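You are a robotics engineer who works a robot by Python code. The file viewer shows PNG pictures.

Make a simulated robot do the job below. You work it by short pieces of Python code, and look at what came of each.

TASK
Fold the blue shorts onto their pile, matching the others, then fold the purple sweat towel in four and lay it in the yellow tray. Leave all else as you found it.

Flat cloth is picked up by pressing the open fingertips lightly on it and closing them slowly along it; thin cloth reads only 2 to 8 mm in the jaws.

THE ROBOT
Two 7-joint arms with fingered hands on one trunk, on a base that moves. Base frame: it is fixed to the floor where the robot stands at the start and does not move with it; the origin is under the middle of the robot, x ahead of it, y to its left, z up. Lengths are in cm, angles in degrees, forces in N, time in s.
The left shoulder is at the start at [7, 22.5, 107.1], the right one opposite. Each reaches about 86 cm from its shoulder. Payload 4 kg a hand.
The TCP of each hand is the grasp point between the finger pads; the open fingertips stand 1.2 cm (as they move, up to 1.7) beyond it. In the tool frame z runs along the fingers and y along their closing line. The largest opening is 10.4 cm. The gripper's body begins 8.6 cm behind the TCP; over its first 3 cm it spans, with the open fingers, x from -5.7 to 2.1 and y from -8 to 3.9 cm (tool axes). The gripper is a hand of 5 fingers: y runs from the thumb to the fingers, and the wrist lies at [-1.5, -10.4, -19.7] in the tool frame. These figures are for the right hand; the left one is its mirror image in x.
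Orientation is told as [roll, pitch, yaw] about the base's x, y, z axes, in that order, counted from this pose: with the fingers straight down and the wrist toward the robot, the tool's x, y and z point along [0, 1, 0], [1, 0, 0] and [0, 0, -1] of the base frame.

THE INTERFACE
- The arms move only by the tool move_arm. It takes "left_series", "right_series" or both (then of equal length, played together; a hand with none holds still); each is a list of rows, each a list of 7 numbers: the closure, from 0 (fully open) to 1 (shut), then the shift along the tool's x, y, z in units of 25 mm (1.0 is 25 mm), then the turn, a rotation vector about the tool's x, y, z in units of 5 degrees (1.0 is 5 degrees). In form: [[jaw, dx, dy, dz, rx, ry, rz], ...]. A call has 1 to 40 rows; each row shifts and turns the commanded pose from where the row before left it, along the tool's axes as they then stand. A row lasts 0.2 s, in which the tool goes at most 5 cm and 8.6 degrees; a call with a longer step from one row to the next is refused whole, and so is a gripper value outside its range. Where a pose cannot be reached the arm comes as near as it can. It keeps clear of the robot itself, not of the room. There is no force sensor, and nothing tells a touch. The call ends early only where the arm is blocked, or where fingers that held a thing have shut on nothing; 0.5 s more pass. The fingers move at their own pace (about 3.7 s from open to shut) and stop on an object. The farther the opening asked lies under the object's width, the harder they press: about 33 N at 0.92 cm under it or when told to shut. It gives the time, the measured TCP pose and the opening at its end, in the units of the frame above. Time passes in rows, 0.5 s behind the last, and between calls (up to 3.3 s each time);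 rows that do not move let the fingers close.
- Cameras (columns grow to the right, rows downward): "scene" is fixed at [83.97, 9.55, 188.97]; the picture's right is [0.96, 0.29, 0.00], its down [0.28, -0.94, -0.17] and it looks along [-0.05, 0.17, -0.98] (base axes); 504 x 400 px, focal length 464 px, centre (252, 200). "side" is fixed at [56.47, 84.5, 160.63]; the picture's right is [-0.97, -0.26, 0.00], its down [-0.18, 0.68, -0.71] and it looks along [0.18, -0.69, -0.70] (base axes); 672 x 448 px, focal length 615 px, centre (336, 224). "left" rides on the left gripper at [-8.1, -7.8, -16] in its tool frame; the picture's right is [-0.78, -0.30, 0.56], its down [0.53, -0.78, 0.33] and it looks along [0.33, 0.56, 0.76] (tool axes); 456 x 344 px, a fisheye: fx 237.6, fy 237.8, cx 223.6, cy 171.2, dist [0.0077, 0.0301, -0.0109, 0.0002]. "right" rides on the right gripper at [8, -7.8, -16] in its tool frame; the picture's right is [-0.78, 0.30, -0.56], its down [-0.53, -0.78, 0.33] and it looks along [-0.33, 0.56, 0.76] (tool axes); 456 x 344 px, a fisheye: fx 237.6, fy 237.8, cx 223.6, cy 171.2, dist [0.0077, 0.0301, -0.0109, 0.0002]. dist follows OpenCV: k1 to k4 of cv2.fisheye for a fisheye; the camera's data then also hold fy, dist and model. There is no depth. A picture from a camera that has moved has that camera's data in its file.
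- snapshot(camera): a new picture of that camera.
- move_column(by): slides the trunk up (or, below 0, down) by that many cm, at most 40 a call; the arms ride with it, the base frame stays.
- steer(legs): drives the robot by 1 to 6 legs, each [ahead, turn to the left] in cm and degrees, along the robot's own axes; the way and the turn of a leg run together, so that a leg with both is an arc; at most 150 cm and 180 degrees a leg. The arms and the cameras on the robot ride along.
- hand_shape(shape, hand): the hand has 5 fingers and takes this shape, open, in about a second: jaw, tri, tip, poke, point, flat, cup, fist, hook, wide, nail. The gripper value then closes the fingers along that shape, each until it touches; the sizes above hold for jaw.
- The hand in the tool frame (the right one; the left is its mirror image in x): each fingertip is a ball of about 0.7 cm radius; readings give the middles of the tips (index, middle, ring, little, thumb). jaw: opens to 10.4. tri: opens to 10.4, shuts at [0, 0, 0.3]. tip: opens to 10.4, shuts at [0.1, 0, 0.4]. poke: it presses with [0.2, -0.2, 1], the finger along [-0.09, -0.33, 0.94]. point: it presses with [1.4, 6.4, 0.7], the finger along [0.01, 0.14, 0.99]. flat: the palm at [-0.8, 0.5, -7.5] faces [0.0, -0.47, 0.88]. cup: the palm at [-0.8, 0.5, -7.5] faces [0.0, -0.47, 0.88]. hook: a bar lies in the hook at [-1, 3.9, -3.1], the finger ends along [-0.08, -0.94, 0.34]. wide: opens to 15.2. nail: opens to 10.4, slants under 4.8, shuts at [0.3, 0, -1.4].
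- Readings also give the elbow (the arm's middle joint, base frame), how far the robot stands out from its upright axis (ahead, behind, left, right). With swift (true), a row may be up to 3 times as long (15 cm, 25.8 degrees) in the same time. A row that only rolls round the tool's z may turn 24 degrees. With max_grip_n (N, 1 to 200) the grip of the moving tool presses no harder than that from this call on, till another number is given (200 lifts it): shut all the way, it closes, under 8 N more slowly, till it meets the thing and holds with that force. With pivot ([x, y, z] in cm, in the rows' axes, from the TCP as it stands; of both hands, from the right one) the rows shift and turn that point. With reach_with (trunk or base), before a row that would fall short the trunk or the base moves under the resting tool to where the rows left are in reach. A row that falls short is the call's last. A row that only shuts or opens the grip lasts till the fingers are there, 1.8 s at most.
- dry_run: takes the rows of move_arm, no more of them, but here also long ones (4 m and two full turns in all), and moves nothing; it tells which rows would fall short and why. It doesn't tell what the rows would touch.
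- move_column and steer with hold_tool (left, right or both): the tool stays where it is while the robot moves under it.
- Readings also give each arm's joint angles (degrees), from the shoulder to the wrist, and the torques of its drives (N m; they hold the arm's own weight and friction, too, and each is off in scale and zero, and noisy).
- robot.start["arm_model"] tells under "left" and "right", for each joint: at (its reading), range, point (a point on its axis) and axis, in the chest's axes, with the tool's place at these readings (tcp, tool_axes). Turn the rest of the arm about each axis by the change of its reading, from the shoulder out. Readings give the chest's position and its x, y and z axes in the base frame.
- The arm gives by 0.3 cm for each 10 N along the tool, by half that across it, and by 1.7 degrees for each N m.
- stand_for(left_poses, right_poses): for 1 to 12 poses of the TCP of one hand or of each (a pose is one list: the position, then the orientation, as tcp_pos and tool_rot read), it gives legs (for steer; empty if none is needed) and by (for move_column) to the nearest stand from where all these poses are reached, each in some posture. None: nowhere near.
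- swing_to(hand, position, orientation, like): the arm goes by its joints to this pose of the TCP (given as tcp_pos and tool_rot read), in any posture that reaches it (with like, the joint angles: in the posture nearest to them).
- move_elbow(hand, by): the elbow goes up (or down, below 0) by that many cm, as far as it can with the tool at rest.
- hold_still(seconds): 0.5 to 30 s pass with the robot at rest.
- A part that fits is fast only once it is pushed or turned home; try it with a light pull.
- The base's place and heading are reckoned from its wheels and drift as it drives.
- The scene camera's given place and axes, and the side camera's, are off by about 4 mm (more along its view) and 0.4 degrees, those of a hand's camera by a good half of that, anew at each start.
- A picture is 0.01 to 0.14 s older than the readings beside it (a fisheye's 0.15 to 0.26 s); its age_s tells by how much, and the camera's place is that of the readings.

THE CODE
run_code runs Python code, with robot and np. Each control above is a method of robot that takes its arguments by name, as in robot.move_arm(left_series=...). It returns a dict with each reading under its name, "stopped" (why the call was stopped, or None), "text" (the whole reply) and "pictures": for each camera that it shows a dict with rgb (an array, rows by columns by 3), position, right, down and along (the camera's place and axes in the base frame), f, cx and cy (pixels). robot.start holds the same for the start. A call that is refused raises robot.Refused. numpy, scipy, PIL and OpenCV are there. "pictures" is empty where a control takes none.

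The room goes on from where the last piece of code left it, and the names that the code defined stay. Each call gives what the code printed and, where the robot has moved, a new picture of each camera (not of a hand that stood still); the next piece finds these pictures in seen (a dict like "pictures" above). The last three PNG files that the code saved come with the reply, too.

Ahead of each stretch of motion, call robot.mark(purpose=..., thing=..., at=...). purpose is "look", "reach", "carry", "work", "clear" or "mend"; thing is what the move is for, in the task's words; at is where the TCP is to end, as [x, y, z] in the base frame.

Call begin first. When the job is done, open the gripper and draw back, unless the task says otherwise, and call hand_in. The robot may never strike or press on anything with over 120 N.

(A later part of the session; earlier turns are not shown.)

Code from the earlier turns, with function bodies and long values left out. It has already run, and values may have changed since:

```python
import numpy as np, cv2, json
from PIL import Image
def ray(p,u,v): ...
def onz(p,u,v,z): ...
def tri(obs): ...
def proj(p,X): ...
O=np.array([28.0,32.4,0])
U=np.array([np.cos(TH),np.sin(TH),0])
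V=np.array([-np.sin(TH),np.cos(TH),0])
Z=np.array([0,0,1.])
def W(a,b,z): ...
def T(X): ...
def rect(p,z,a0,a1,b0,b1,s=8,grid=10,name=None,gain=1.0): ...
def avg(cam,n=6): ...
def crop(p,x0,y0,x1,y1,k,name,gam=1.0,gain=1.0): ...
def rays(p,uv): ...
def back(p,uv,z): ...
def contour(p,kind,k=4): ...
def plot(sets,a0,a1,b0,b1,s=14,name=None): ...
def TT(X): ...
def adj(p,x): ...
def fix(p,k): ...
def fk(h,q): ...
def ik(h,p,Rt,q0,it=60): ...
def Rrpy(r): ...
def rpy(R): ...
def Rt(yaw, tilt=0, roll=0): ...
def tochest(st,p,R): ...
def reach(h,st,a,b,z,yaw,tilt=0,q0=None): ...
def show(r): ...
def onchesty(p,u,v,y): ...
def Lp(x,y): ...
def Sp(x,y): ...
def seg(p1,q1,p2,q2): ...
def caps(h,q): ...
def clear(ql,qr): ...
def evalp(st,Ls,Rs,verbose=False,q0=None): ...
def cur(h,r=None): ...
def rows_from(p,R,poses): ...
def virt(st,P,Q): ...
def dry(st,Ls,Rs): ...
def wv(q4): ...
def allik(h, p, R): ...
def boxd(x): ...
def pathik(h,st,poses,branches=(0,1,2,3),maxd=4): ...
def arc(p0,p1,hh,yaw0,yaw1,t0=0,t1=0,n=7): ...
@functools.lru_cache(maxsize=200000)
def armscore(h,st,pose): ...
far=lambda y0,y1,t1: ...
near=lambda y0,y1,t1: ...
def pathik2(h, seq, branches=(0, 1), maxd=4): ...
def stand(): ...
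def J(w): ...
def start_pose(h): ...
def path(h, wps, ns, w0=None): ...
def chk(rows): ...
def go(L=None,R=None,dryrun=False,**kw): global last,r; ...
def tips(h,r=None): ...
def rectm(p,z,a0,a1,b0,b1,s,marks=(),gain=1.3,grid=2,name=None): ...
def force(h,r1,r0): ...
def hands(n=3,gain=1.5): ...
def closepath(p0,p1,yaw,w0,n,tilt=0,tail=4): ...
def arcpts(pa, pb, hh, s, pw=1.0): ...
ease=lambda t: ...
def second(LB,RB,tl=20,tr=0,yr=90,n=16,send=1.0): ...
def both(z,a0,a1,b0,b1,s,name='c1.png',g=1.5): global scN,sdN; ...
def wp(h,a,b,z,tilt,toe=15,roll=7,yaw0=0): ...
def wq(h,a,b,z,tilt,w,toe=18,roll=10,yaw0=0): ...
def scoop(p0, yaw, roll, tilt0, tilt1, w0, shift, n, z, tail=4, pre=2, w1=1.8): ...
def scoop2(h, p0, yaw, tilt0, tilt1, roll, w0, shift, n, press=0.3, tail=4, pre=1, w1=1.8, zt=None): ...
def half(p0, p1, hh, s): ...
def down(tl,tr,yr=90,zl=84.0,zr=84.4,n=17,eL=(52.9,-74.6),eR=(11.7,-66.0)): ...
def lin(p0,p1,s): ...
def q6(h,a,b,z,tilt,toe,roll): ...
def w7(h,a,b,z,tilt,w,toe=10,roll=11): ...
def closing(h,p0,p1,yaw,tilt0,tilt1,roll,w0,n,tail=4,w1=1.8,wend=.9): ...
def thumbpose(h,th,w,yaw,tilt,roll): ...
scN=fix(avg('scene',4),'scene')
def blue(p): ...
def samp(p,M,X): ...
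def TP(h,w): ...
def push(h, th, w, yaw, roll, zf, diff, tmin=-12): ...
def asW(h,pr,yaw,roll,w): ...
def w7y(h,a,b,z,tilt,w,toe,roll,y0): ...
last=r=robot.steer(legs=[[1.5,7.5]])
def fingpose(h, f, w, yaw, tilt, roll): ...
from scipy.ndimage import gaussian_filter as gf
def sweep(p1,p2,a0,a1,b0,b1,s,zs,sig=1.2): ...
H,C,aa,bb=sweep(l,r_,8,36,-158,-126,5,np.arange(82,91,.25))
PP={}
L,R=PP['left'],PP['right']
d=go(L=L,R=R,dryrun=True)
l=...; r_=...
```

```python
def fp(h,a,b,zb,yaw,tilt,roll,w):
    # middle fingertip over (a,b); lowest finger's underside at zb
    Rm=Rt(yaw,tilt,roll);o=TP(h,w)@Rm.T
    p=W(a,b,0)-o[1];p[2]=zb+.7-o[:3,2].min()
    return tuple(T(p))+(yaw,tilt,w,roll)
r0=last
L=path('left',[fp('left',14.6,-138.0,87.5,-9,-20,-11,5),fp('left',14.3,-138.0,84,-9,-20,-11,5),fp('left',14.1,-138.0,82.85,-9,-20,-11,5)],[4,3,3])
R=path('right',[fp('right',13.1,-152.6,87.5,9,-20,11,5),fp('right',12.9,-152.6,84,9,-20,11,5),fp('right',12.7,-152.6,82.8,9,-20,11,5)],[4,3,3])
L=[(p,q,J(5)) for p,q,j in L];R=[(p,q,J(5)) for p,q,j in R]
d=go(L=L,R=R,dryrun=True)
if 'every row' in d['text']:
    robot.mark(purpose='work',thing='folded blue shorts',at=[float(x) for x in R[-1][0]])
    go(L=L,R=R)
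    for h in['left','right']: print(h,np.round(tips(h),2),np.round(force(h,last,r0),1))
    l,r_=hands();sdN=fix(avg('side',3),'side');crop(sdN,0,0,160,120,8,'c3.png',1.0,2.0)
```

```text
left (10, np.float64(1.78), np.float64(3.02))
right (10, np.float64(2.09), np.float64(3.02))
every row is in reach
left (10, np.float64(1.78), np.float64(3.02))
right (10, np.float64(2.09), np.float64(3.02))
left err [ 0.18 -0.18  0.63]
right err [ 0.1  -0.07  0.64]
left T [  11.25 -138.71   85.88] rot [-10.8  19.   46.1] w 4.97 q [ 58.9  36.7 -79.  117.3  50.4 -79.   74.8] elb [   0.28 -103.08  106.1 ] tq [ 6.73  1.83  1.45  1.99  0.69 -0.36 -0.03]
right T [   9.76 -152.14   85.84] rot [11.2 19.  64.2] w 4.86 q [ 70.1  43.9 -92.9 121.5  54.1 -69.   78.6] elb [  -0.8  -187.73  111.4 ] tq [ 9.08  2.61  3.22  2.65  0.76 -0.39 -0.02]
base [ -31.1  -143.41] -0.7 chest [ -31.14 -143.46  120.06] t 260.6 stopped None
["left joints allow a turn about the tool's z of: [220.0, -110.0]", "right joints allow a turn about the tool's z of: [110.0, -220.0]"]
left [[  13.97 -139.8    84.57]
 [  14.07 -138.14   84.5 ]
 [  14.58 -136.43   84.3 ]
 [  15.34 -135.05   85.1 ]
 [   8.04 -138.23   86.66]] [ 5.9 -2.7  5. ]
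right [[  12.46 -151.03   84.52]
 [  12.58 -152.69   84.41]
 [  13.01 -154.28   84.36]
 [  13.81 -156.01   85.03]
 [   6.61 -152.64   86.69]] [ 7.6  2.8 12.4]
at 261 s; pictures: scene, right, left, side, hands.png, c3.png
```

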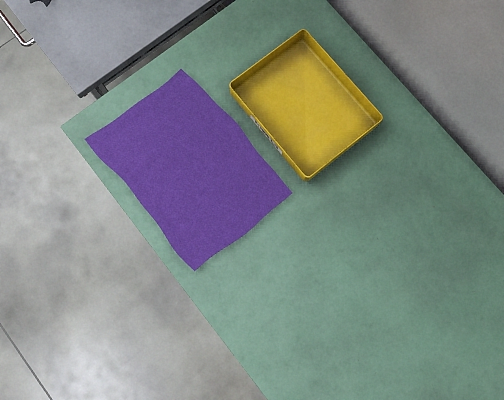

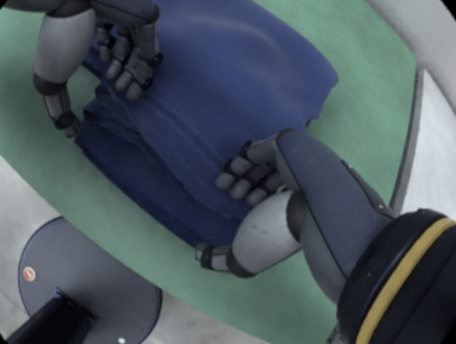

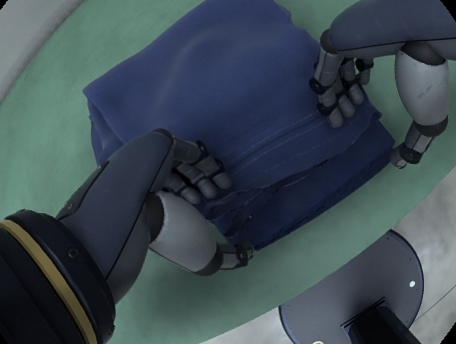

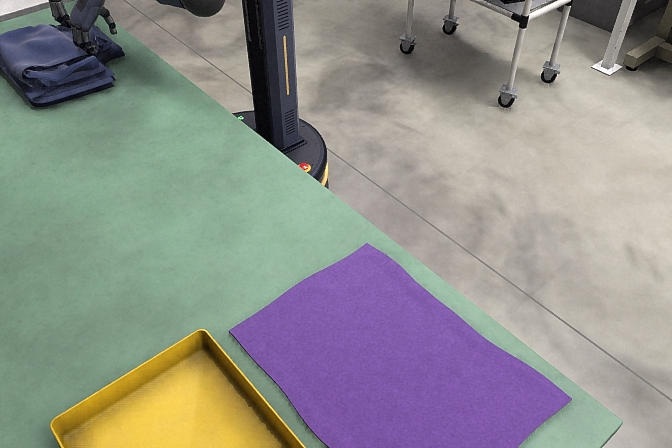

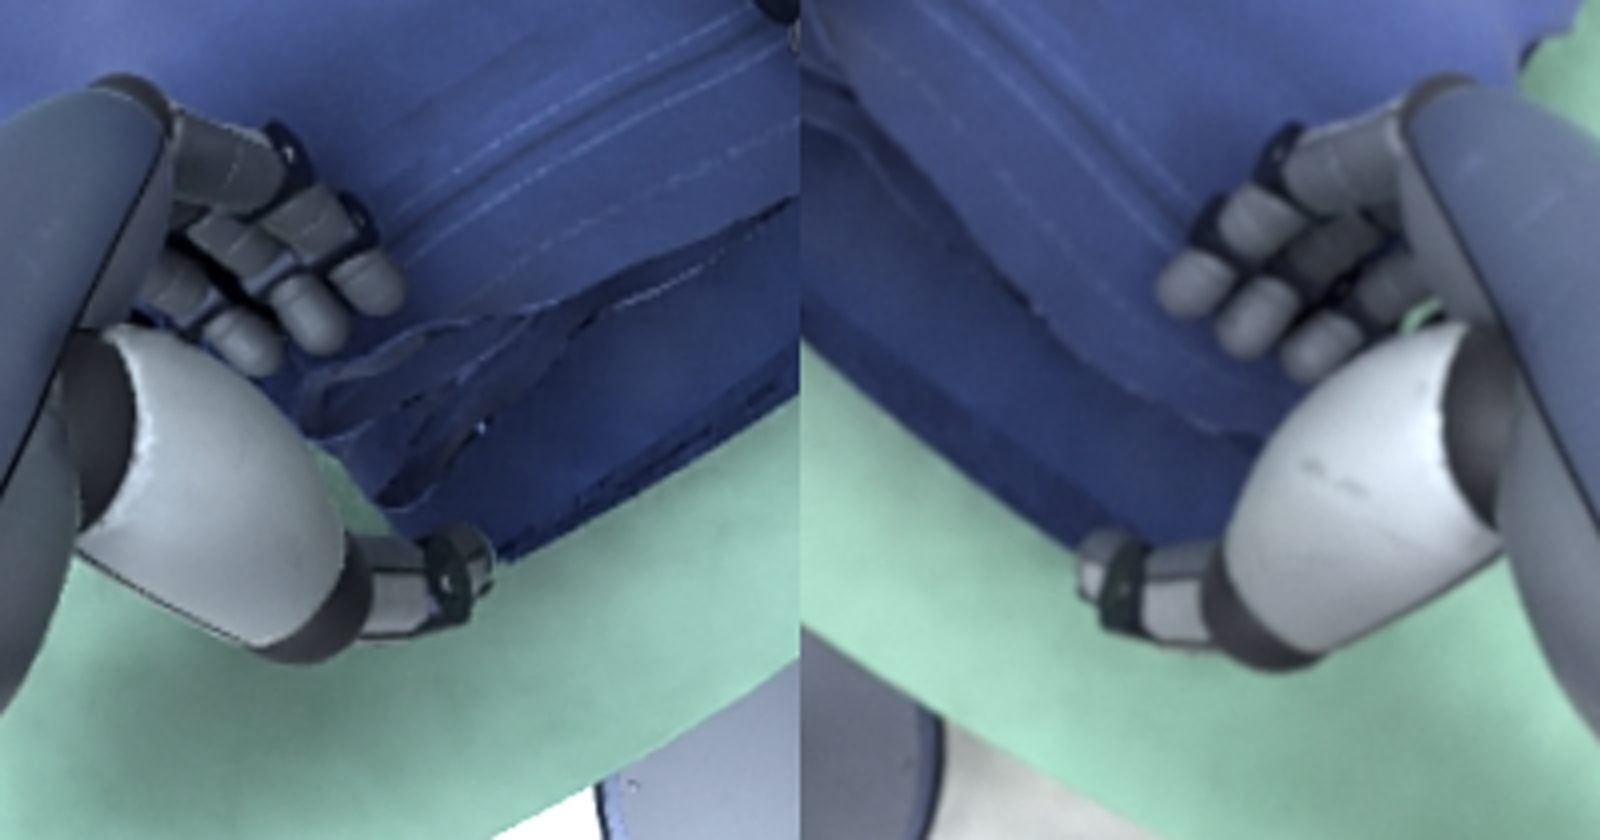

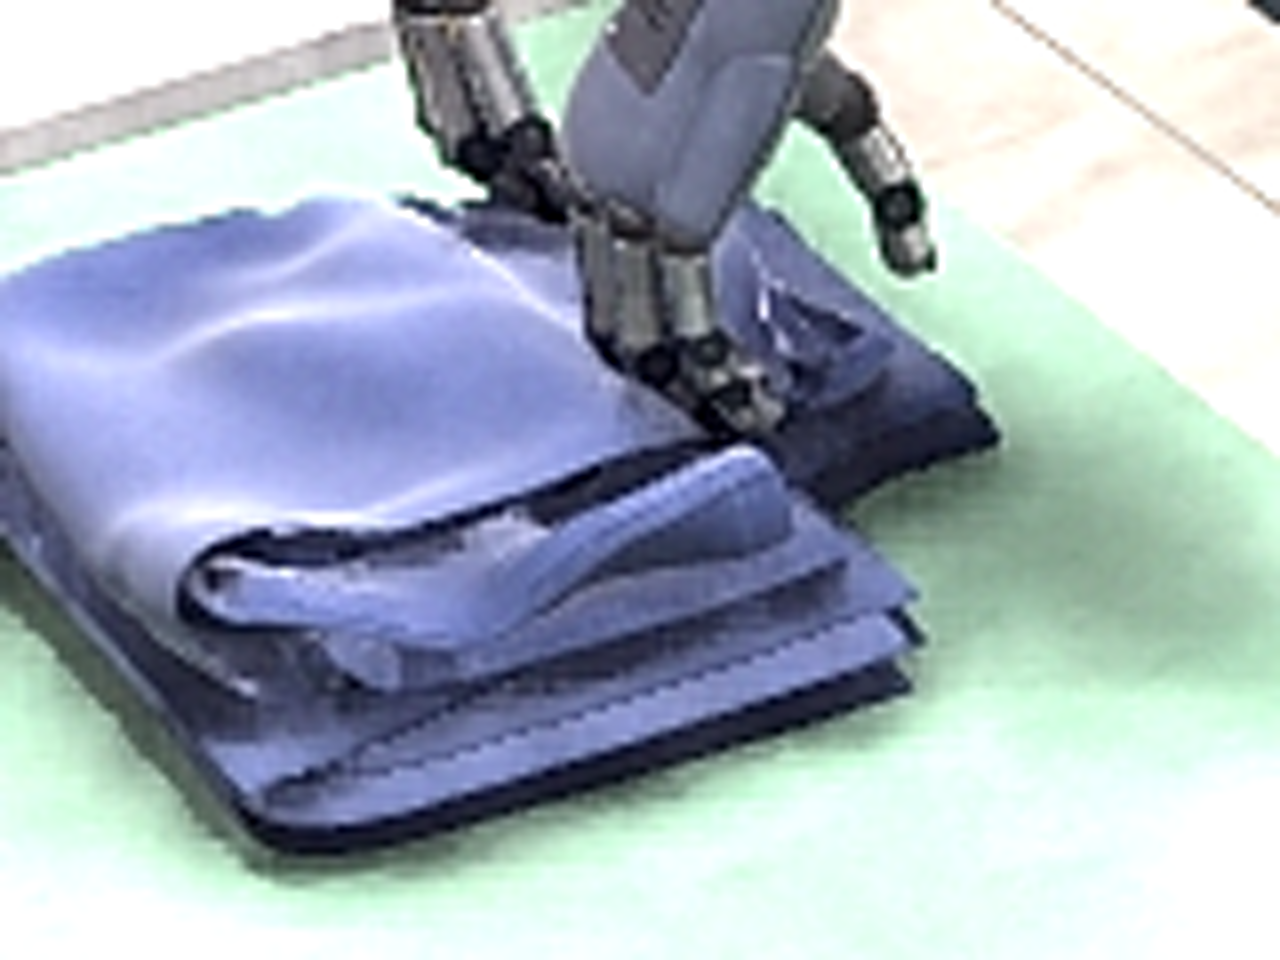

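```python
L=path('left',[fp('left',14.0,-138.0,83.3,-9,-20,-11,5),fp('left',10.7,-138.0,83.3,-9,-20,-11,5),fp('left',10.6,-138.0,84.6,-9,-20,-11,5),fp('left',12,-136.5,90,-9,-14,-11,5)],[2,8,2,4])
R=path('right',[fp('right',12.6,-152.6,83.3,9,-20,11,5),fp('right',9.7,-152.6,83.3,9,-20,11,5),fp('right',9.6,-152.6,84.6,9,-20,11,5),fp('right',11.5,-154,90,9,-14,11,5)],[2,8,2,4])
L=[(p,q,J(5)) for p,q,j in L];R=[(p,q,J(5)) for p,q,j in R]
d=go(L=L,R=R,dryrun=True)
if 'every row' in d['text']:
    robot.mark(purpose='work',thing='folded blue shorts',at=[float(x) for x in R[9][0]])
    go(L=L,R=R)
    l=avg('left',5);r_=avg('right',5);sdN=fix(avg('side',5),'side')
    crop(sdN,0,0,160,120,8,'c3.png',1.0,2.0)
    i1=rect(l,84.5,-2,40,-163,-121,18,grid=5,gain=2.4);i2=rect(r_,84.5,-2,40,-163,-121,18,grid=5,gain=2.1)
    Image.fromarray(np.hstack([i1,i2])).save('c2.png')
```

```text
left (16, np.float64(1.77), np.float64(1.5))
right (16, np.float64(1.82), np.float64(1.5))
every row is in reach
left (16, np.float64(1.77), np.float64(1.5))
right (16, np.float64(1.82), np.float64(1.5))
left err [-0.02 -0.19  0.14]
right err [-0.12 -0.11  0.03]
left T [   8.79 -137.2    92.23] rot [-10.8  13.9  46.2] w 4.91 q [ 62.8  41.7 -75.6 130.5  51.3 -85.1  80.2] elb [  -0.24 -100.76  108.8 ] tq [ 9.78  0.9   4.71  2.05 -0.6   0.21 -0.05]
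right T [   8.19 -153.6    92.12] rot [11.2 13.9 64.2] w 5.06 q [ 75.2  49.8 -89.4 132.8  55.2 -73.6  81.7] elb [  -2.39 -190.18  114.4 ] tq [13.25  0.87  9.43  1.78 -0.34  0.36 -0.04]
base [ -31.11 -143.41] -0.7 chest [ -30.99 -143.47  120.18] t 264.8 stopped None
["left joints allow a turn about the tool's z of: [240.0, -140.0]", "right joints allow a turn about the tool's z of: [100.0, -230.0]"]
at 265 s; pictures: scene, right, left, side, c3.png, c2.png
```

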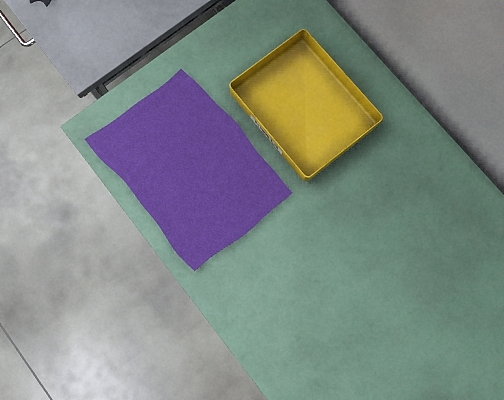

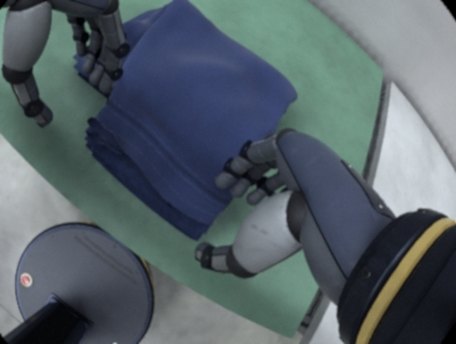

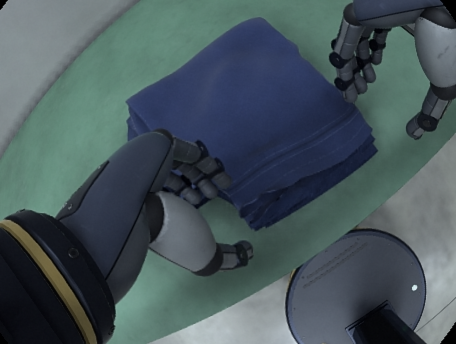

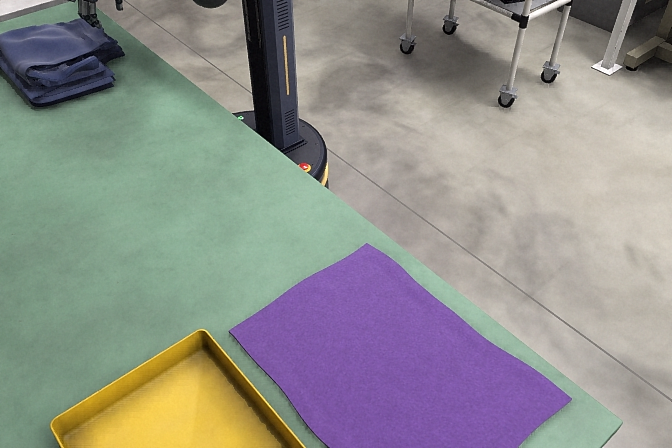

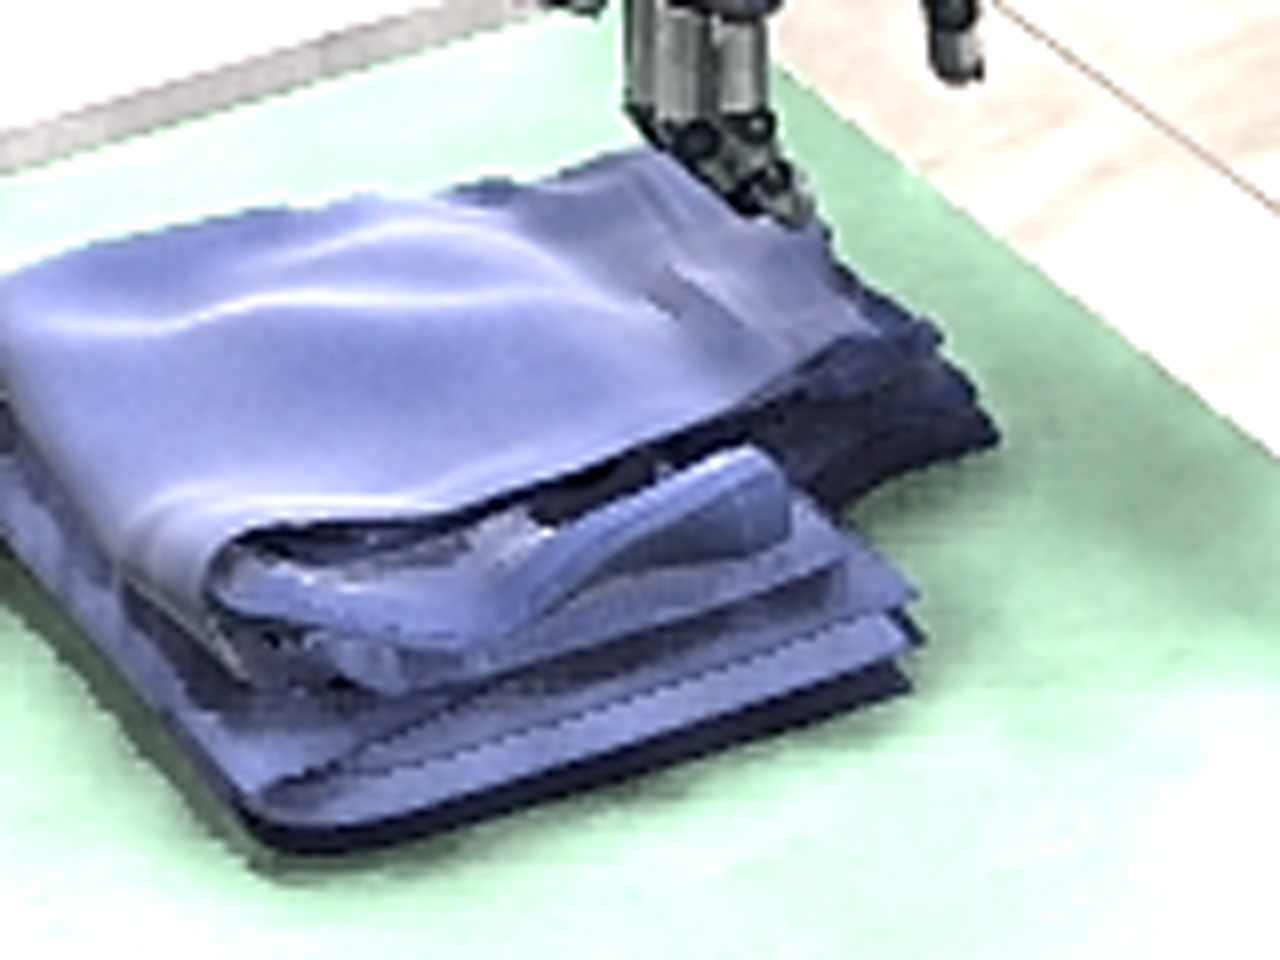

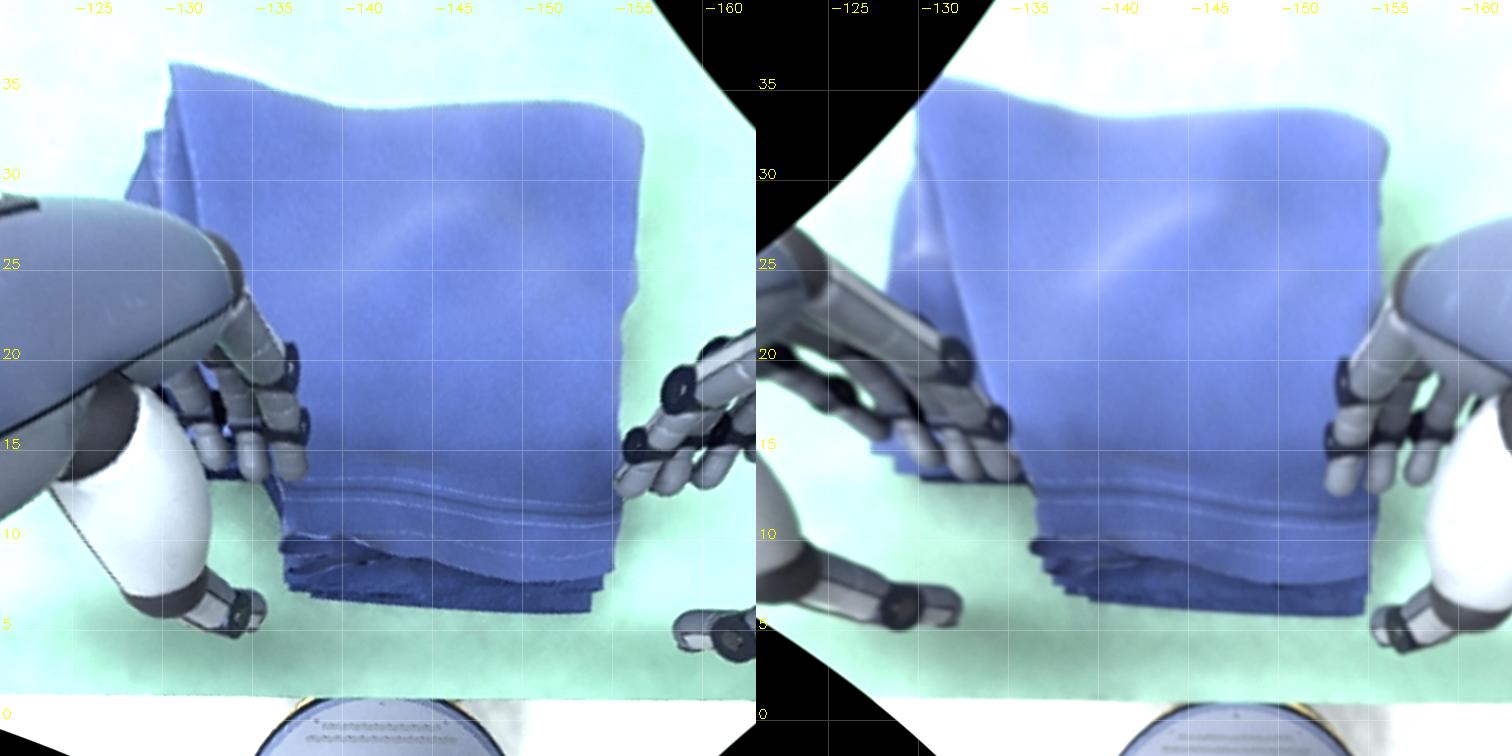

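```python
l=avg('left',8);r_=avg('right',8);sdN=fix(avg('side',10),'side')
H,C,aa,bb=sweep(l,r_,6,36,-158,-126,5,np.arange(82,91,.25),1.5)
print('   ',np.round(bb[5::10]))
for i in range(2,len(aa),10): print(round(aa[i]),np.where(C[i,5::10]>.75,H[i,5::10],0))
# offset between side camera frame and robot frame from pile corner
print('side: pile waist-left top',T(onz(sdN,975/8,385/8,83.1)),' far-left',T(onz(sdN,250/8,795/8,83.1)))
for nm,(x,y) in dict(apex=(208,590),top1=(260,525),top2=(380,515),mid=(560,470),w1=(750,395),w2=(850,335),hem=(745,450),rs0=(10,280),rs1=(150,230),rs2=(370,195),rs3=(620,150)).items():
    print(nm,[tuple(np.round(T(onz(sdN,x/8,y/8,z))[:2],1).tolist()) for z in(84,85,86,87,88)])
crop(sdN,0,10,130,115,10,'c3.png',.8,2.0)
```

```text
[-127. -129. -131. -133. -135. -137. -139. -141. -143. -145. -147. -149. -151. -153. -155. -157.]
36 [ 0.    0.    0.    0.    0.   84.25 82.5  82.5  82.75 82.75 83.   83.   83.   85.5  85.25 85.  ]
34 [ 0.    0.    0.    0.    0.   83.75 82.75 82.75 82.75 83.   83.5  83.25 83.25 83.25 85.75 85.75]
32 [ 0.    0.    0.    0.    0.   84.   83.75 83.75 83.75 84.   84.25 84.25 84.   84.   85.75 85.75]
30 [ 0.    0.    0.    0.    0.   84.75 85.   85.   85.   85.25 85.5  85.5  85.25 86.   86.   86.  ]
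28 [ 0.    0.    0.    0.    0.    0.   86.5  86.   86.   86.25 86.75 86.75 86.75 86.5  86.5  86.5 ]
26 [ 0.    0.    0.    0.    0.    0.    0.   86.5  86.5  86.5  87.75 88.5  88.5   0.    0.    0.  ]
24 [ 0.    0.    0.    0.    0.    0.    0.   87.25 87.   86.75 86.5  90.5   0.    0.    0.    0.  ]
22 [ 0.    0.    0.    0.    0.    0.    0.    0.   88.   86.75 86.75 86.75  0.    0.    0.    0.  ]
20 [ 0.    0.    0.    0.    0.    0.    0.    0.    0.   86.   86.75  0.    0.    0.    0.    0.  ]
18 [ 0.    0.    0.    0.    0.    0.    0.    0.   82.   85.25 86.    0.    0.    0.    0.    0.  ]
16 [ 0.    0.    0.    0.    0.    0.    0.    0.   84.   85.25 84.75  0.    0.    0.    0.    0.  ]
14 [ 0.    0.    0.    0.    0.    0.    0.    0.   85.25 86.5  85.75 83.25  0.    0.    0.    0.  ]
12 [82.    0.    0.    0.    0.    0.    0.   84.   85.5  86.5  85.75 84.25 82.   82.    0.    0.  ]
10 [ 0.    0.    0.    0.    0.   85.   84.25 84.   85.25 86.5  86.25 85.   82.5  82.   83.   83.5 ]
8 [ 0.    0.    0.    0.    0.   82.   82.   82.   82.   82.   87.25 86.   83.   82.    0.    0.  ]
side: pile waist-left top [   8.04 -137.83   83.1 ]  far-left [  34.4  -129.57   83.1 ]
apex [(31.5, -139.6), (31.9, -137.7), (32.2, -135.8), (32.6, -133.9), (32.9, -132.0)]
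top1 [(28.9, -142.3), (29.3, -140.4), (29.7, -138.4), (30.1, -136.5), (30.5, -134.6)]
top2 [(25.9, -140.5), (26.4, -138.6), (26.8, -136.7), (27.2, -134.8), (27.7, -132.9)]
mid [(20.7, -139.6), (21.2, -137.7), (21.7, -135.8), (22.2, -133.9), (22.7, -132.0)]
w1 [(14.3, -140.1), (14.9, -138.2), (15.4, -136.3), (16.0, -134.4), (16.6, -132.5)]
w2 [(10.2, -141.7), (10.8, -139.8), (11.5, -137.8), (12.1, -135.9), (12.7, -134.0)]
hem [(15.9, -137.0), (16.4, -135.2), (17.0, -133.3), (17.6, -131.4), (18.1, -129.5)]
rs0 [(29.3, -162.8), (29.6, -160.6), (30.0, -158.4), (30.4, -156.2), (30.8, -154.0)]
rs1 [(24.6, -163.3), (25.0, -161.1), (25.5, -158.8), (25.9, -156.6), (26.4, -154.4)]
rs2 [(18.1, -161.0), (18.6, -158.8), (19.2, -156.6), (19.7, -154.4), (20.2, -152.2)]
rs3 [(10.4, -158.7), (11.1, -156.5), (11.7, -154.4), (12.3, -152.2), (13.0, -150.0)]
at 265 s; pictures: c3.png
```

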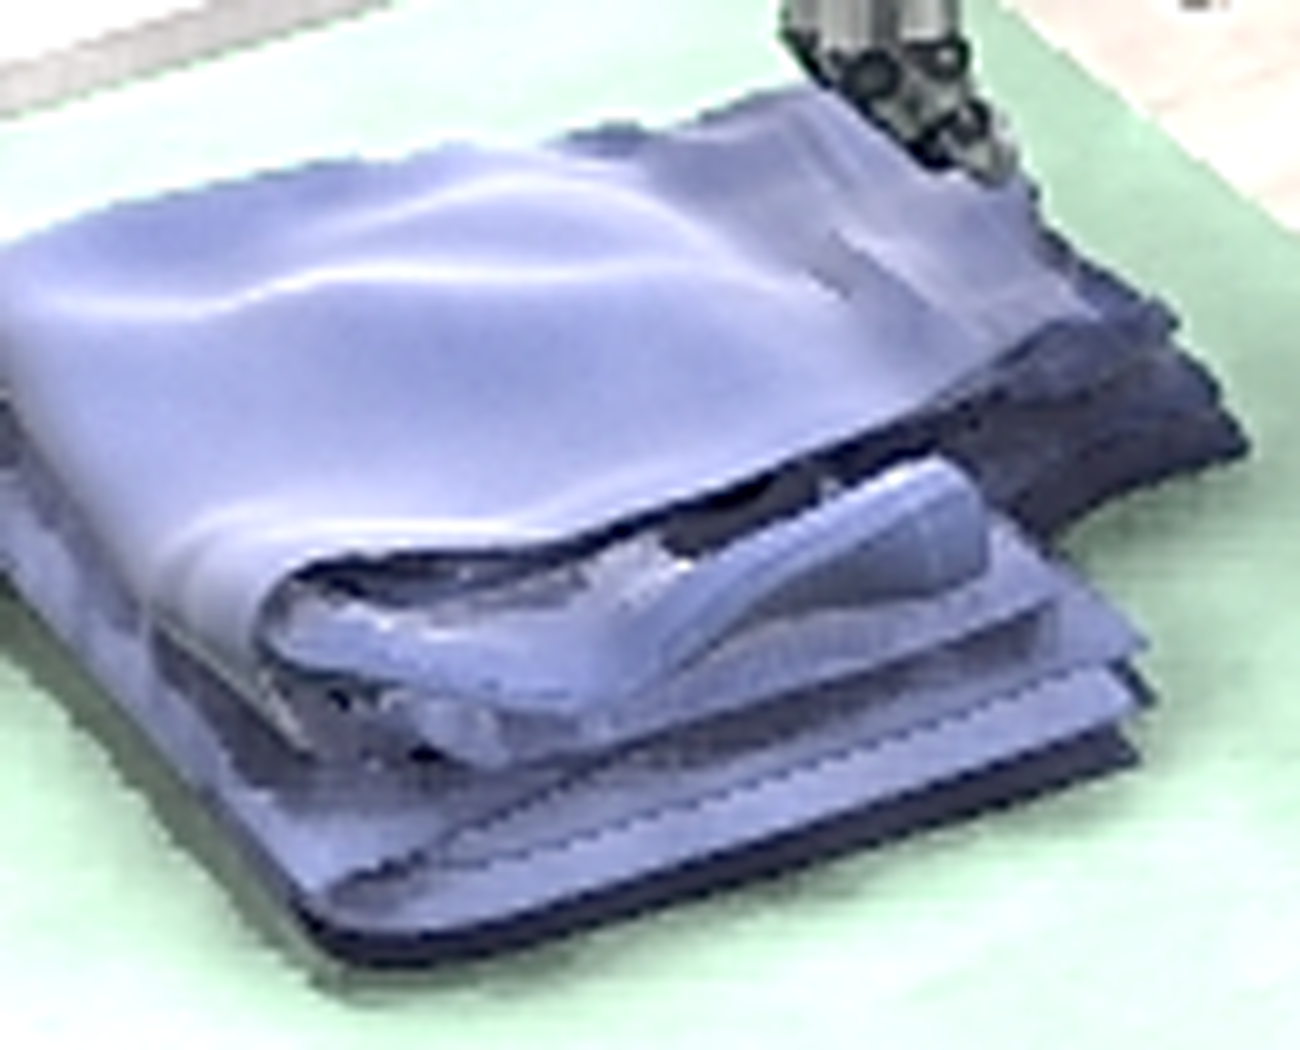

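```python
yaw,roll,w=-11,-5,9.6
L=path('left',[fp('left',29.3,-133.0,90.5,yaw,1,roll,w),fp('left',29.8,-132.8,87,yaw,1,roll,w),fp('left',31.2,-131.8,84.15,yaw,1,roll,w),fp('left',31.5,-131.5,83.95,yaw,1,roll,w),fp('left',31.5,-131.5,85.5,yaw,1,roll,w),fp('left',28,-131,92,yaw,-3,roll,w),(17,-131,97,yaw,-5,w,roll)],[9,3,5,4,2,3,4])
d=go(L=L,dryrun=True)
if 'every row' in d['text']:
    robot.mark(purpose='work',thing='folded blue shorts',at=[float(x) for x in L[20][0]])
    go(L=L)
    l=avg('left',5);r_=avg('right',5);sdN=fix(avg('side',5),'side')
    crop(sdN,0,0,160,120,8,'c3.png',1.0,2.0)
    i1=rect(l,84.5,-2,40,-163,-121,18,grid=5,gain=2.4);i2=rect(r_,84.5,-2,40,-163,-121,18,grid=5,gain=2.1)
    Image.fromarray(np.hstack([i1,i2])).save('c2.png')
```

```text
left (30, np.float64(3.12), np.float64(1.82))
every row is in reach
left (30, np.float64(3.12), np.float64(1.82))
left err [-0.05 -0.14  0.19]
left T [  16.95 -131.14   97.19] rot [-4.9  4.9 44.3] w 9.44 q [ 70.3  49.2 -72.6 124.7  54.2 -80.1  64.5] elb [ -1.66 -97.48 113.  ] tq [10.89  1.34  5.47  1.32 -0.6   0.24 -0.04]
right T [   8.19 -153.59   92.1 ] rot [11.2 13.9 64.2] w 5.06 q [ 75.1  49.8 -89.5 132.7  55.1 -73.5  81.6] elb [  -2.39 -190.18  114.4 ] tq [13.69  1.91  9.56  2.71 -0.28  0.29  0.07]
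base [ -31.11 -143.41] -0.7 chest [ -31.01 -143.47  120.22] t 271.3 stopped None
["left joints allow a turn about the tool's z of: [220.0, -110.0]"]
at 271 s; pictures: scene, left, side, c3.png, c2.png
```

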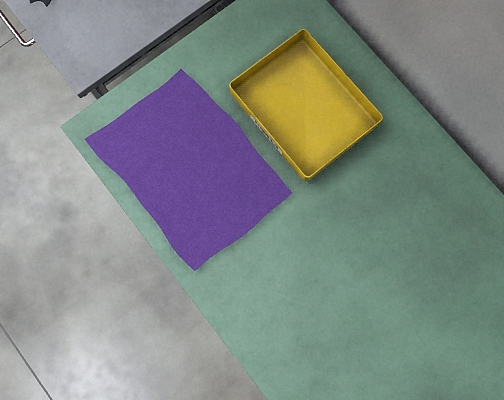

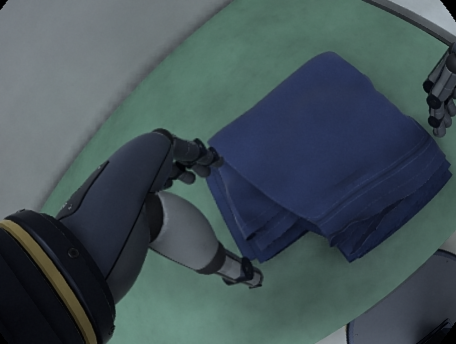

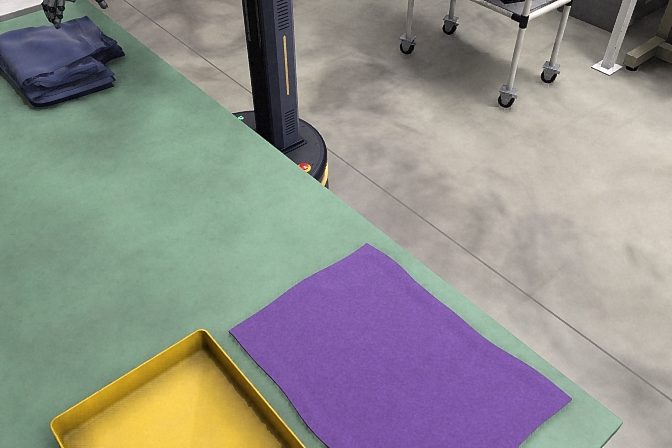

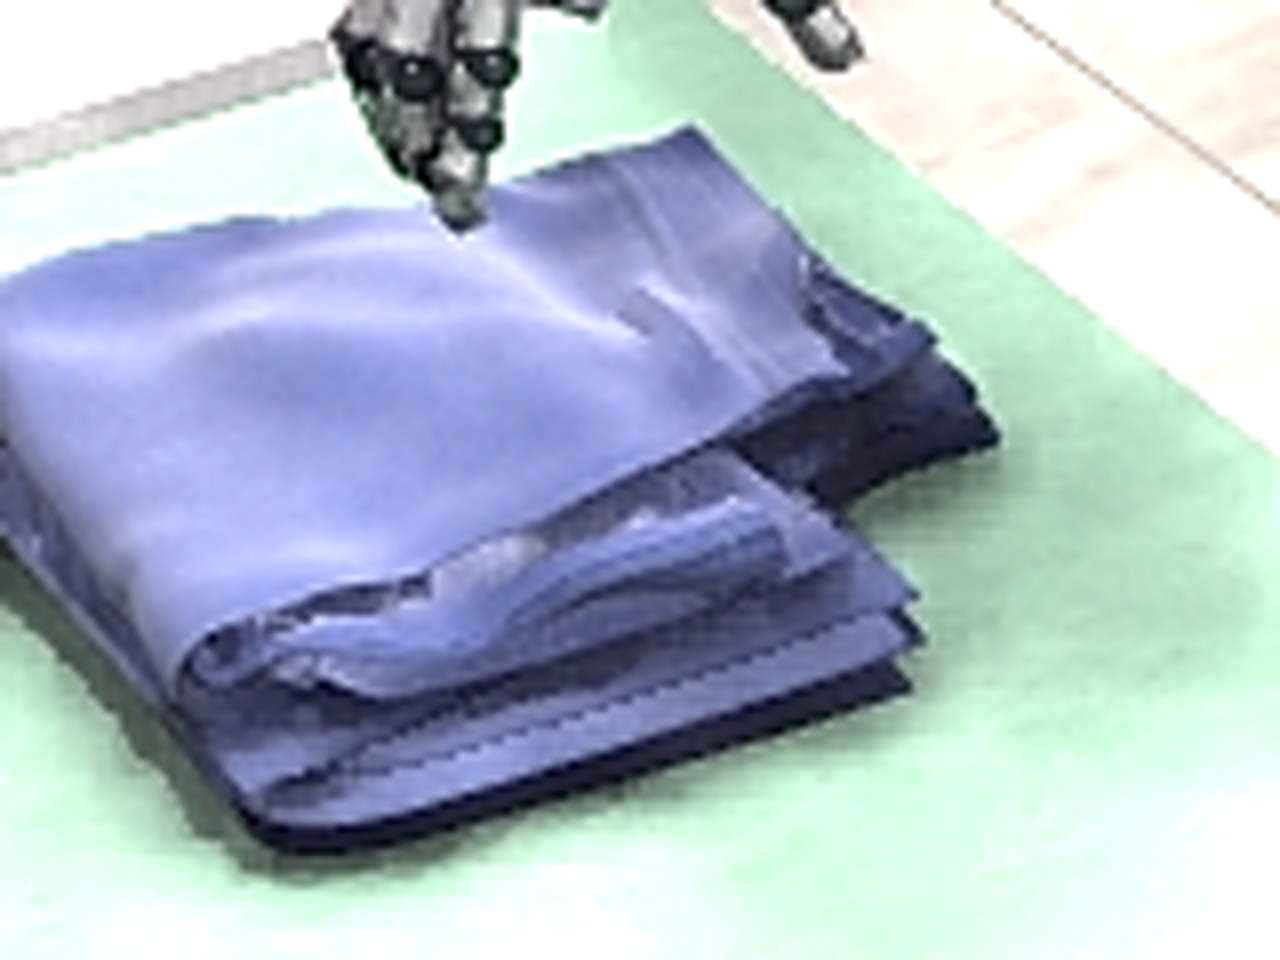

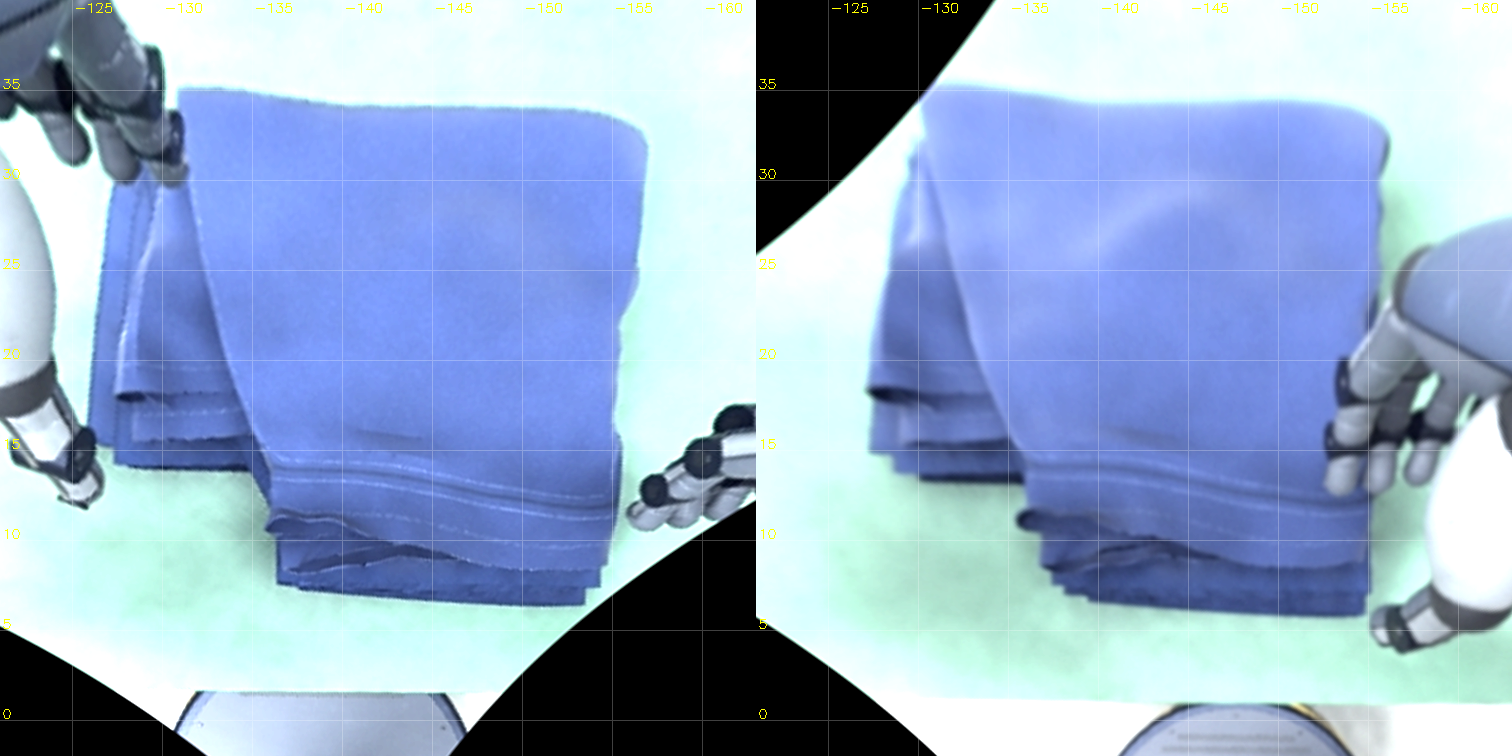

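```python
both(80.35,-3,70,-58,4,10,'c1.png',g=1.3)
crop(scN,0,0,220,200,5,'c2.png',1.0,1.3)
for z in (0,40,80,100): print(z,T(onz(scN,33,43,z)),T(onz(scN,0,25,z)),T(onz(scN,80,95,z)))
def purple(p):
    im=p['rgb'].astype(float);return (im[...,0]+im[...,2]-2*im[...,1])/(im.sum(-1)+1)
def outline(p,z,a0,a1,b0,b1,s=10,th=.12):
    aa=a1-(np.arange(int((a1-a0)*s))+.5)/s; bb=b1-(np.arange(int((b1-b0)*s))+.5)/s
    A,B=np.meshgrid(aa,bb,indexing='ij');X=O+A[...,None]*U+B[...,None]*V+z*Z
    M=samp(p,purple(p),X)>th
    n,lab=cv2.connectedComponents(M.astype(np.uint8));k=1+np.argmax(np.bincount(lab.ravel())[1:]);M=lab==k
    P=np.c_[A[M],B[M]]
    return {nm:np.round(P[np.argmax(P@np.array(d))],1) for nm,d in dict(nearL=(-1,1),farL=(1,1),farR=(1,-1),nearR=(-1,-1)).items()},M.sum()/s/s,P
for p in(scN,sdN):
    c,ar,P=outline(p,80.35,-2,38,-55,0);print(c,ar)
    print('far',[round(float(P[np.abs(P[:,1]-b)<.1][:,0].max()),1) for b in range(-9,-48,-4)],'near',[round(float(P[np.abs(P[:,1]-b)<.1][:,0].min()),1) for b in range(-9,-48,-4)])
```

```text
0 [ 3.93 82.49  0.  ] [-2.65 98.83  0.  ] [ 6.15 49.62  0.  ]
40 [ 5.94 52.55 40.  ] [ 0.75 65.43 40.  ] [ 7.69 26.63 40.  ]
80 [ 7.96 22.6  80.  ] [ 4.16 32.03 80.  ] [ 9.23  3.63 80.  ]
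100 [  8.96   7.63 100.  ] [  5.86  15.33 100.  ] [ 10.01  -7.86 100.  ]
{'nearL': array([ 3.6, -6.8]), 'farL': array([33. , -6.8]), 'farR': array([ 34.6, -48.4]), 'nearR': array([  5.2, -48.4])} 1245.6299999999999
far [33.2, 33.9, 34.0, 34.4, 35.0, 35.0, 34.5, 34.5, 34.5, 34.5] near [3.5, 3.8, 4.4, 5.0, 5.0, 5.0, 5.0, 4.9, 4.5, 4.6]
{'nearL': array([ 3.5, -6.8]), 'farL': array([ 35. , -23.8]), 'farR': array([ 34.8, -48.4]), 'nearR': array([  5.4, -48.8])} 1108.3200000000002
far [17.6, 22.2, 26.9, 31.6, 35.0, 35.1, 34.6, 34.5, 34.8, 34.6] near [3.5, 3.6, 4.2, 5.0, 5.0, 4.9, 5.0, 4.9, 4.5, 4.5]
at 271 s; pictures: c1.png, c2.png
```

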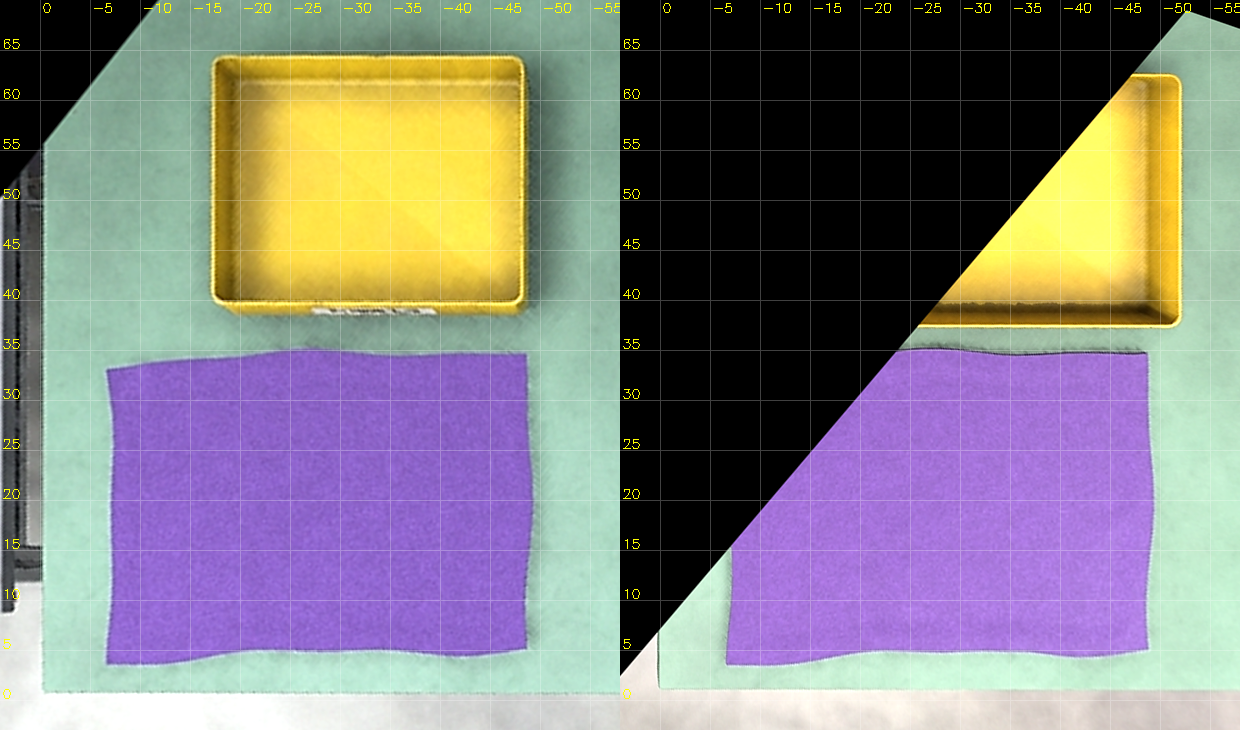

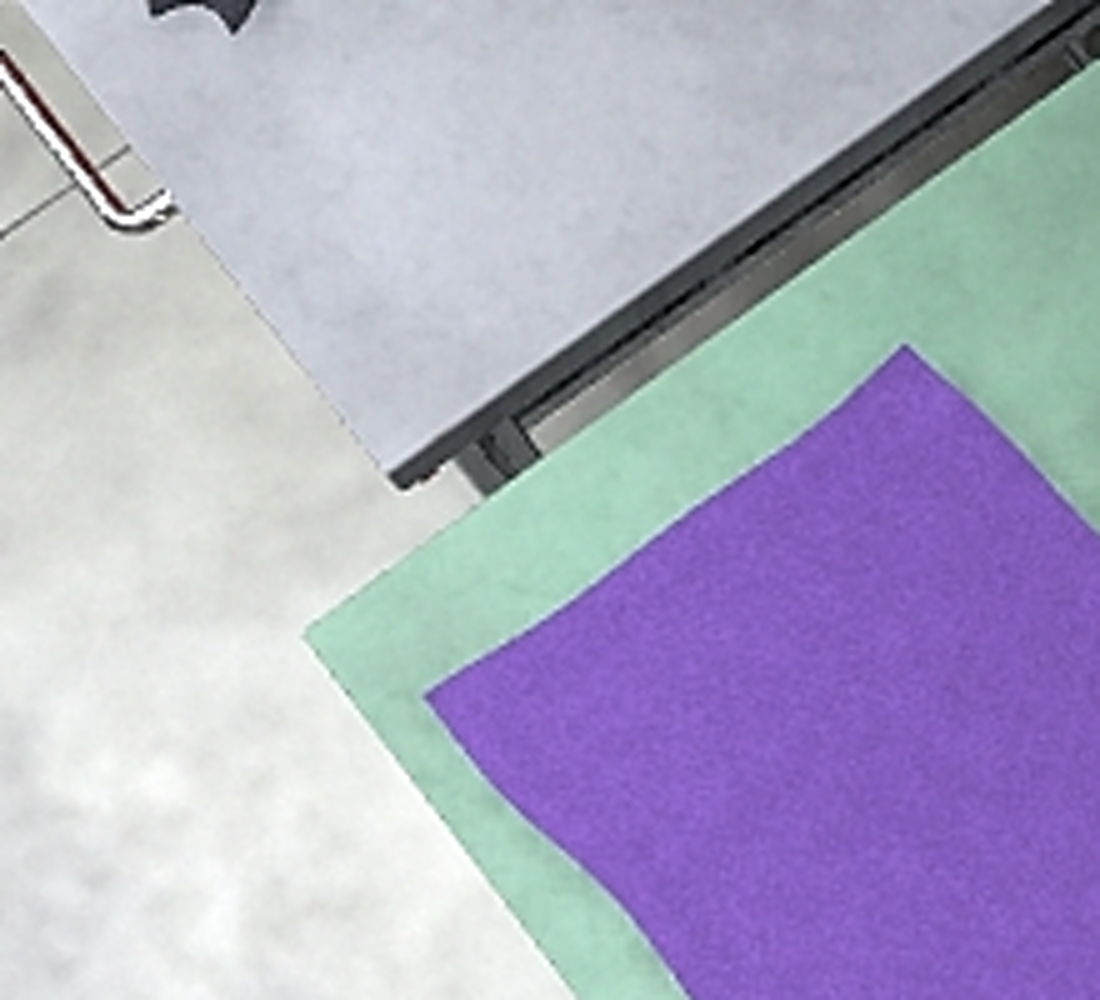

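```python
def ik2(st,Ls,Rs):
    o=[pathik(h,st,ps,(0,)) for h,ps in(('left',Ls),('right',Rs))]
    c=[clear(a,b) for a,b in zip(o[0][1],o[1][1])] if o[0][1] and o[1][1] else None
    return float(o[0][0]),float(o[1][0]),(float(min(x[0] for x in c)),float(min(x[1] for x in c))) if c else None
F1L=[(30,-9,88,0,0,0),(30,-9,81.5,0,0,0),(20,-9,92,0,0,0),(8,-9,83,0,20,0),(3,-9,84,0,8,0)]
F1R=[(31,-46,88,0,0,0),(31,-46,81.5,0,0,0),(20,-46,92,0,0,0),(9,-46,83,0,20,0),(4,-46,84,0,8,0)]
F2L=[(16,-9,88,-90,0,0),(16,-9,81.5,-90,0,0),(16,-28,97,-90,0,0),(17,-44,84,-90,-20,0),(17,-48,86,-85,-15,0)]
F2R=[(6,-9,88,90,0,0),(6,-9,81.5,90,0,0),(6,-28,97,90,0,0),(7,-44,84,90,20,0),(7,-48,86,85,15,0)]
F3L=[q6('left',17,-31,88,-10,6,9),q6('left',14,-31,82,-20,6,9),q6('left',14,-31,97,0,6,9)]
F3R=[q6('right',17,-46,88,-10,6,9),q6('right',14,-46,82,-20,6,9),q6('right',14,-46,97,0,6,9)]
for st in [(-33,-28,0,112),(-33,-28,0,106),(-33,-28,0,120),(-30,-28,0,108),(-36,-28,0,108),(-33,-32,0,108),(-33,-24,-8,108),(-33,-34,8,108)]:
    print(st,ik2(st,F1L,F1R),ik2(st,F2L,F2R),ik2(st,F3L,F3R))
```

```text
(-33, -28, 0, 112) (-99.0, -99.0, None) (10.8, -4.3, (0.0, 4.3)) (25.8, 13.4, (-0.5, 8.8))
(-33, -28, 0, 106) (-99.0, -99.0, None) (10.9, 24.5, (0.0, 4.5)) (28.4, 16.3, (-0.5, 8.9))
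(-33, -28, 0, 120) (0.8, 2.3, (16.0, 8.8)) (9.3, 15.1, (0.0, 3.8)) (25.7, 13.2, (-0.5, 8.1))
(-30, -28, 0, 108) (-99.0, -99.0, None) (13.1, -6.5, (0.0, 3.0)) (22.1, 9.2, (-0.5, 9.0))
(-36, -28, 0, 108) (-99.0, -5.1, None) (7.7, 26.1, (0.0, 4.0)) (32.8, 21.1, (-0.5, 8.7))
(-33, -32, 0, 108) (-99.0, -99.0, None) (18.7, 19.5, (0.0, 5.4)) (23.0, 15.3, (-0.5, 9.7))
(-33, -24, -8, 108) (-99.0, -5.1, None) (15.6, 23.8, (0.0, 5.1)) (25.6, 22.0, (-0.5, 9.3))
(-33, -34, 8, 108) (-99.0, -99.0, None) (10.3, -13.1, (0.0, 4.4)) (27.9, 9.5, (-0.5, 8.8))
at 271 s; pictures: none, as the robot has not moved
```

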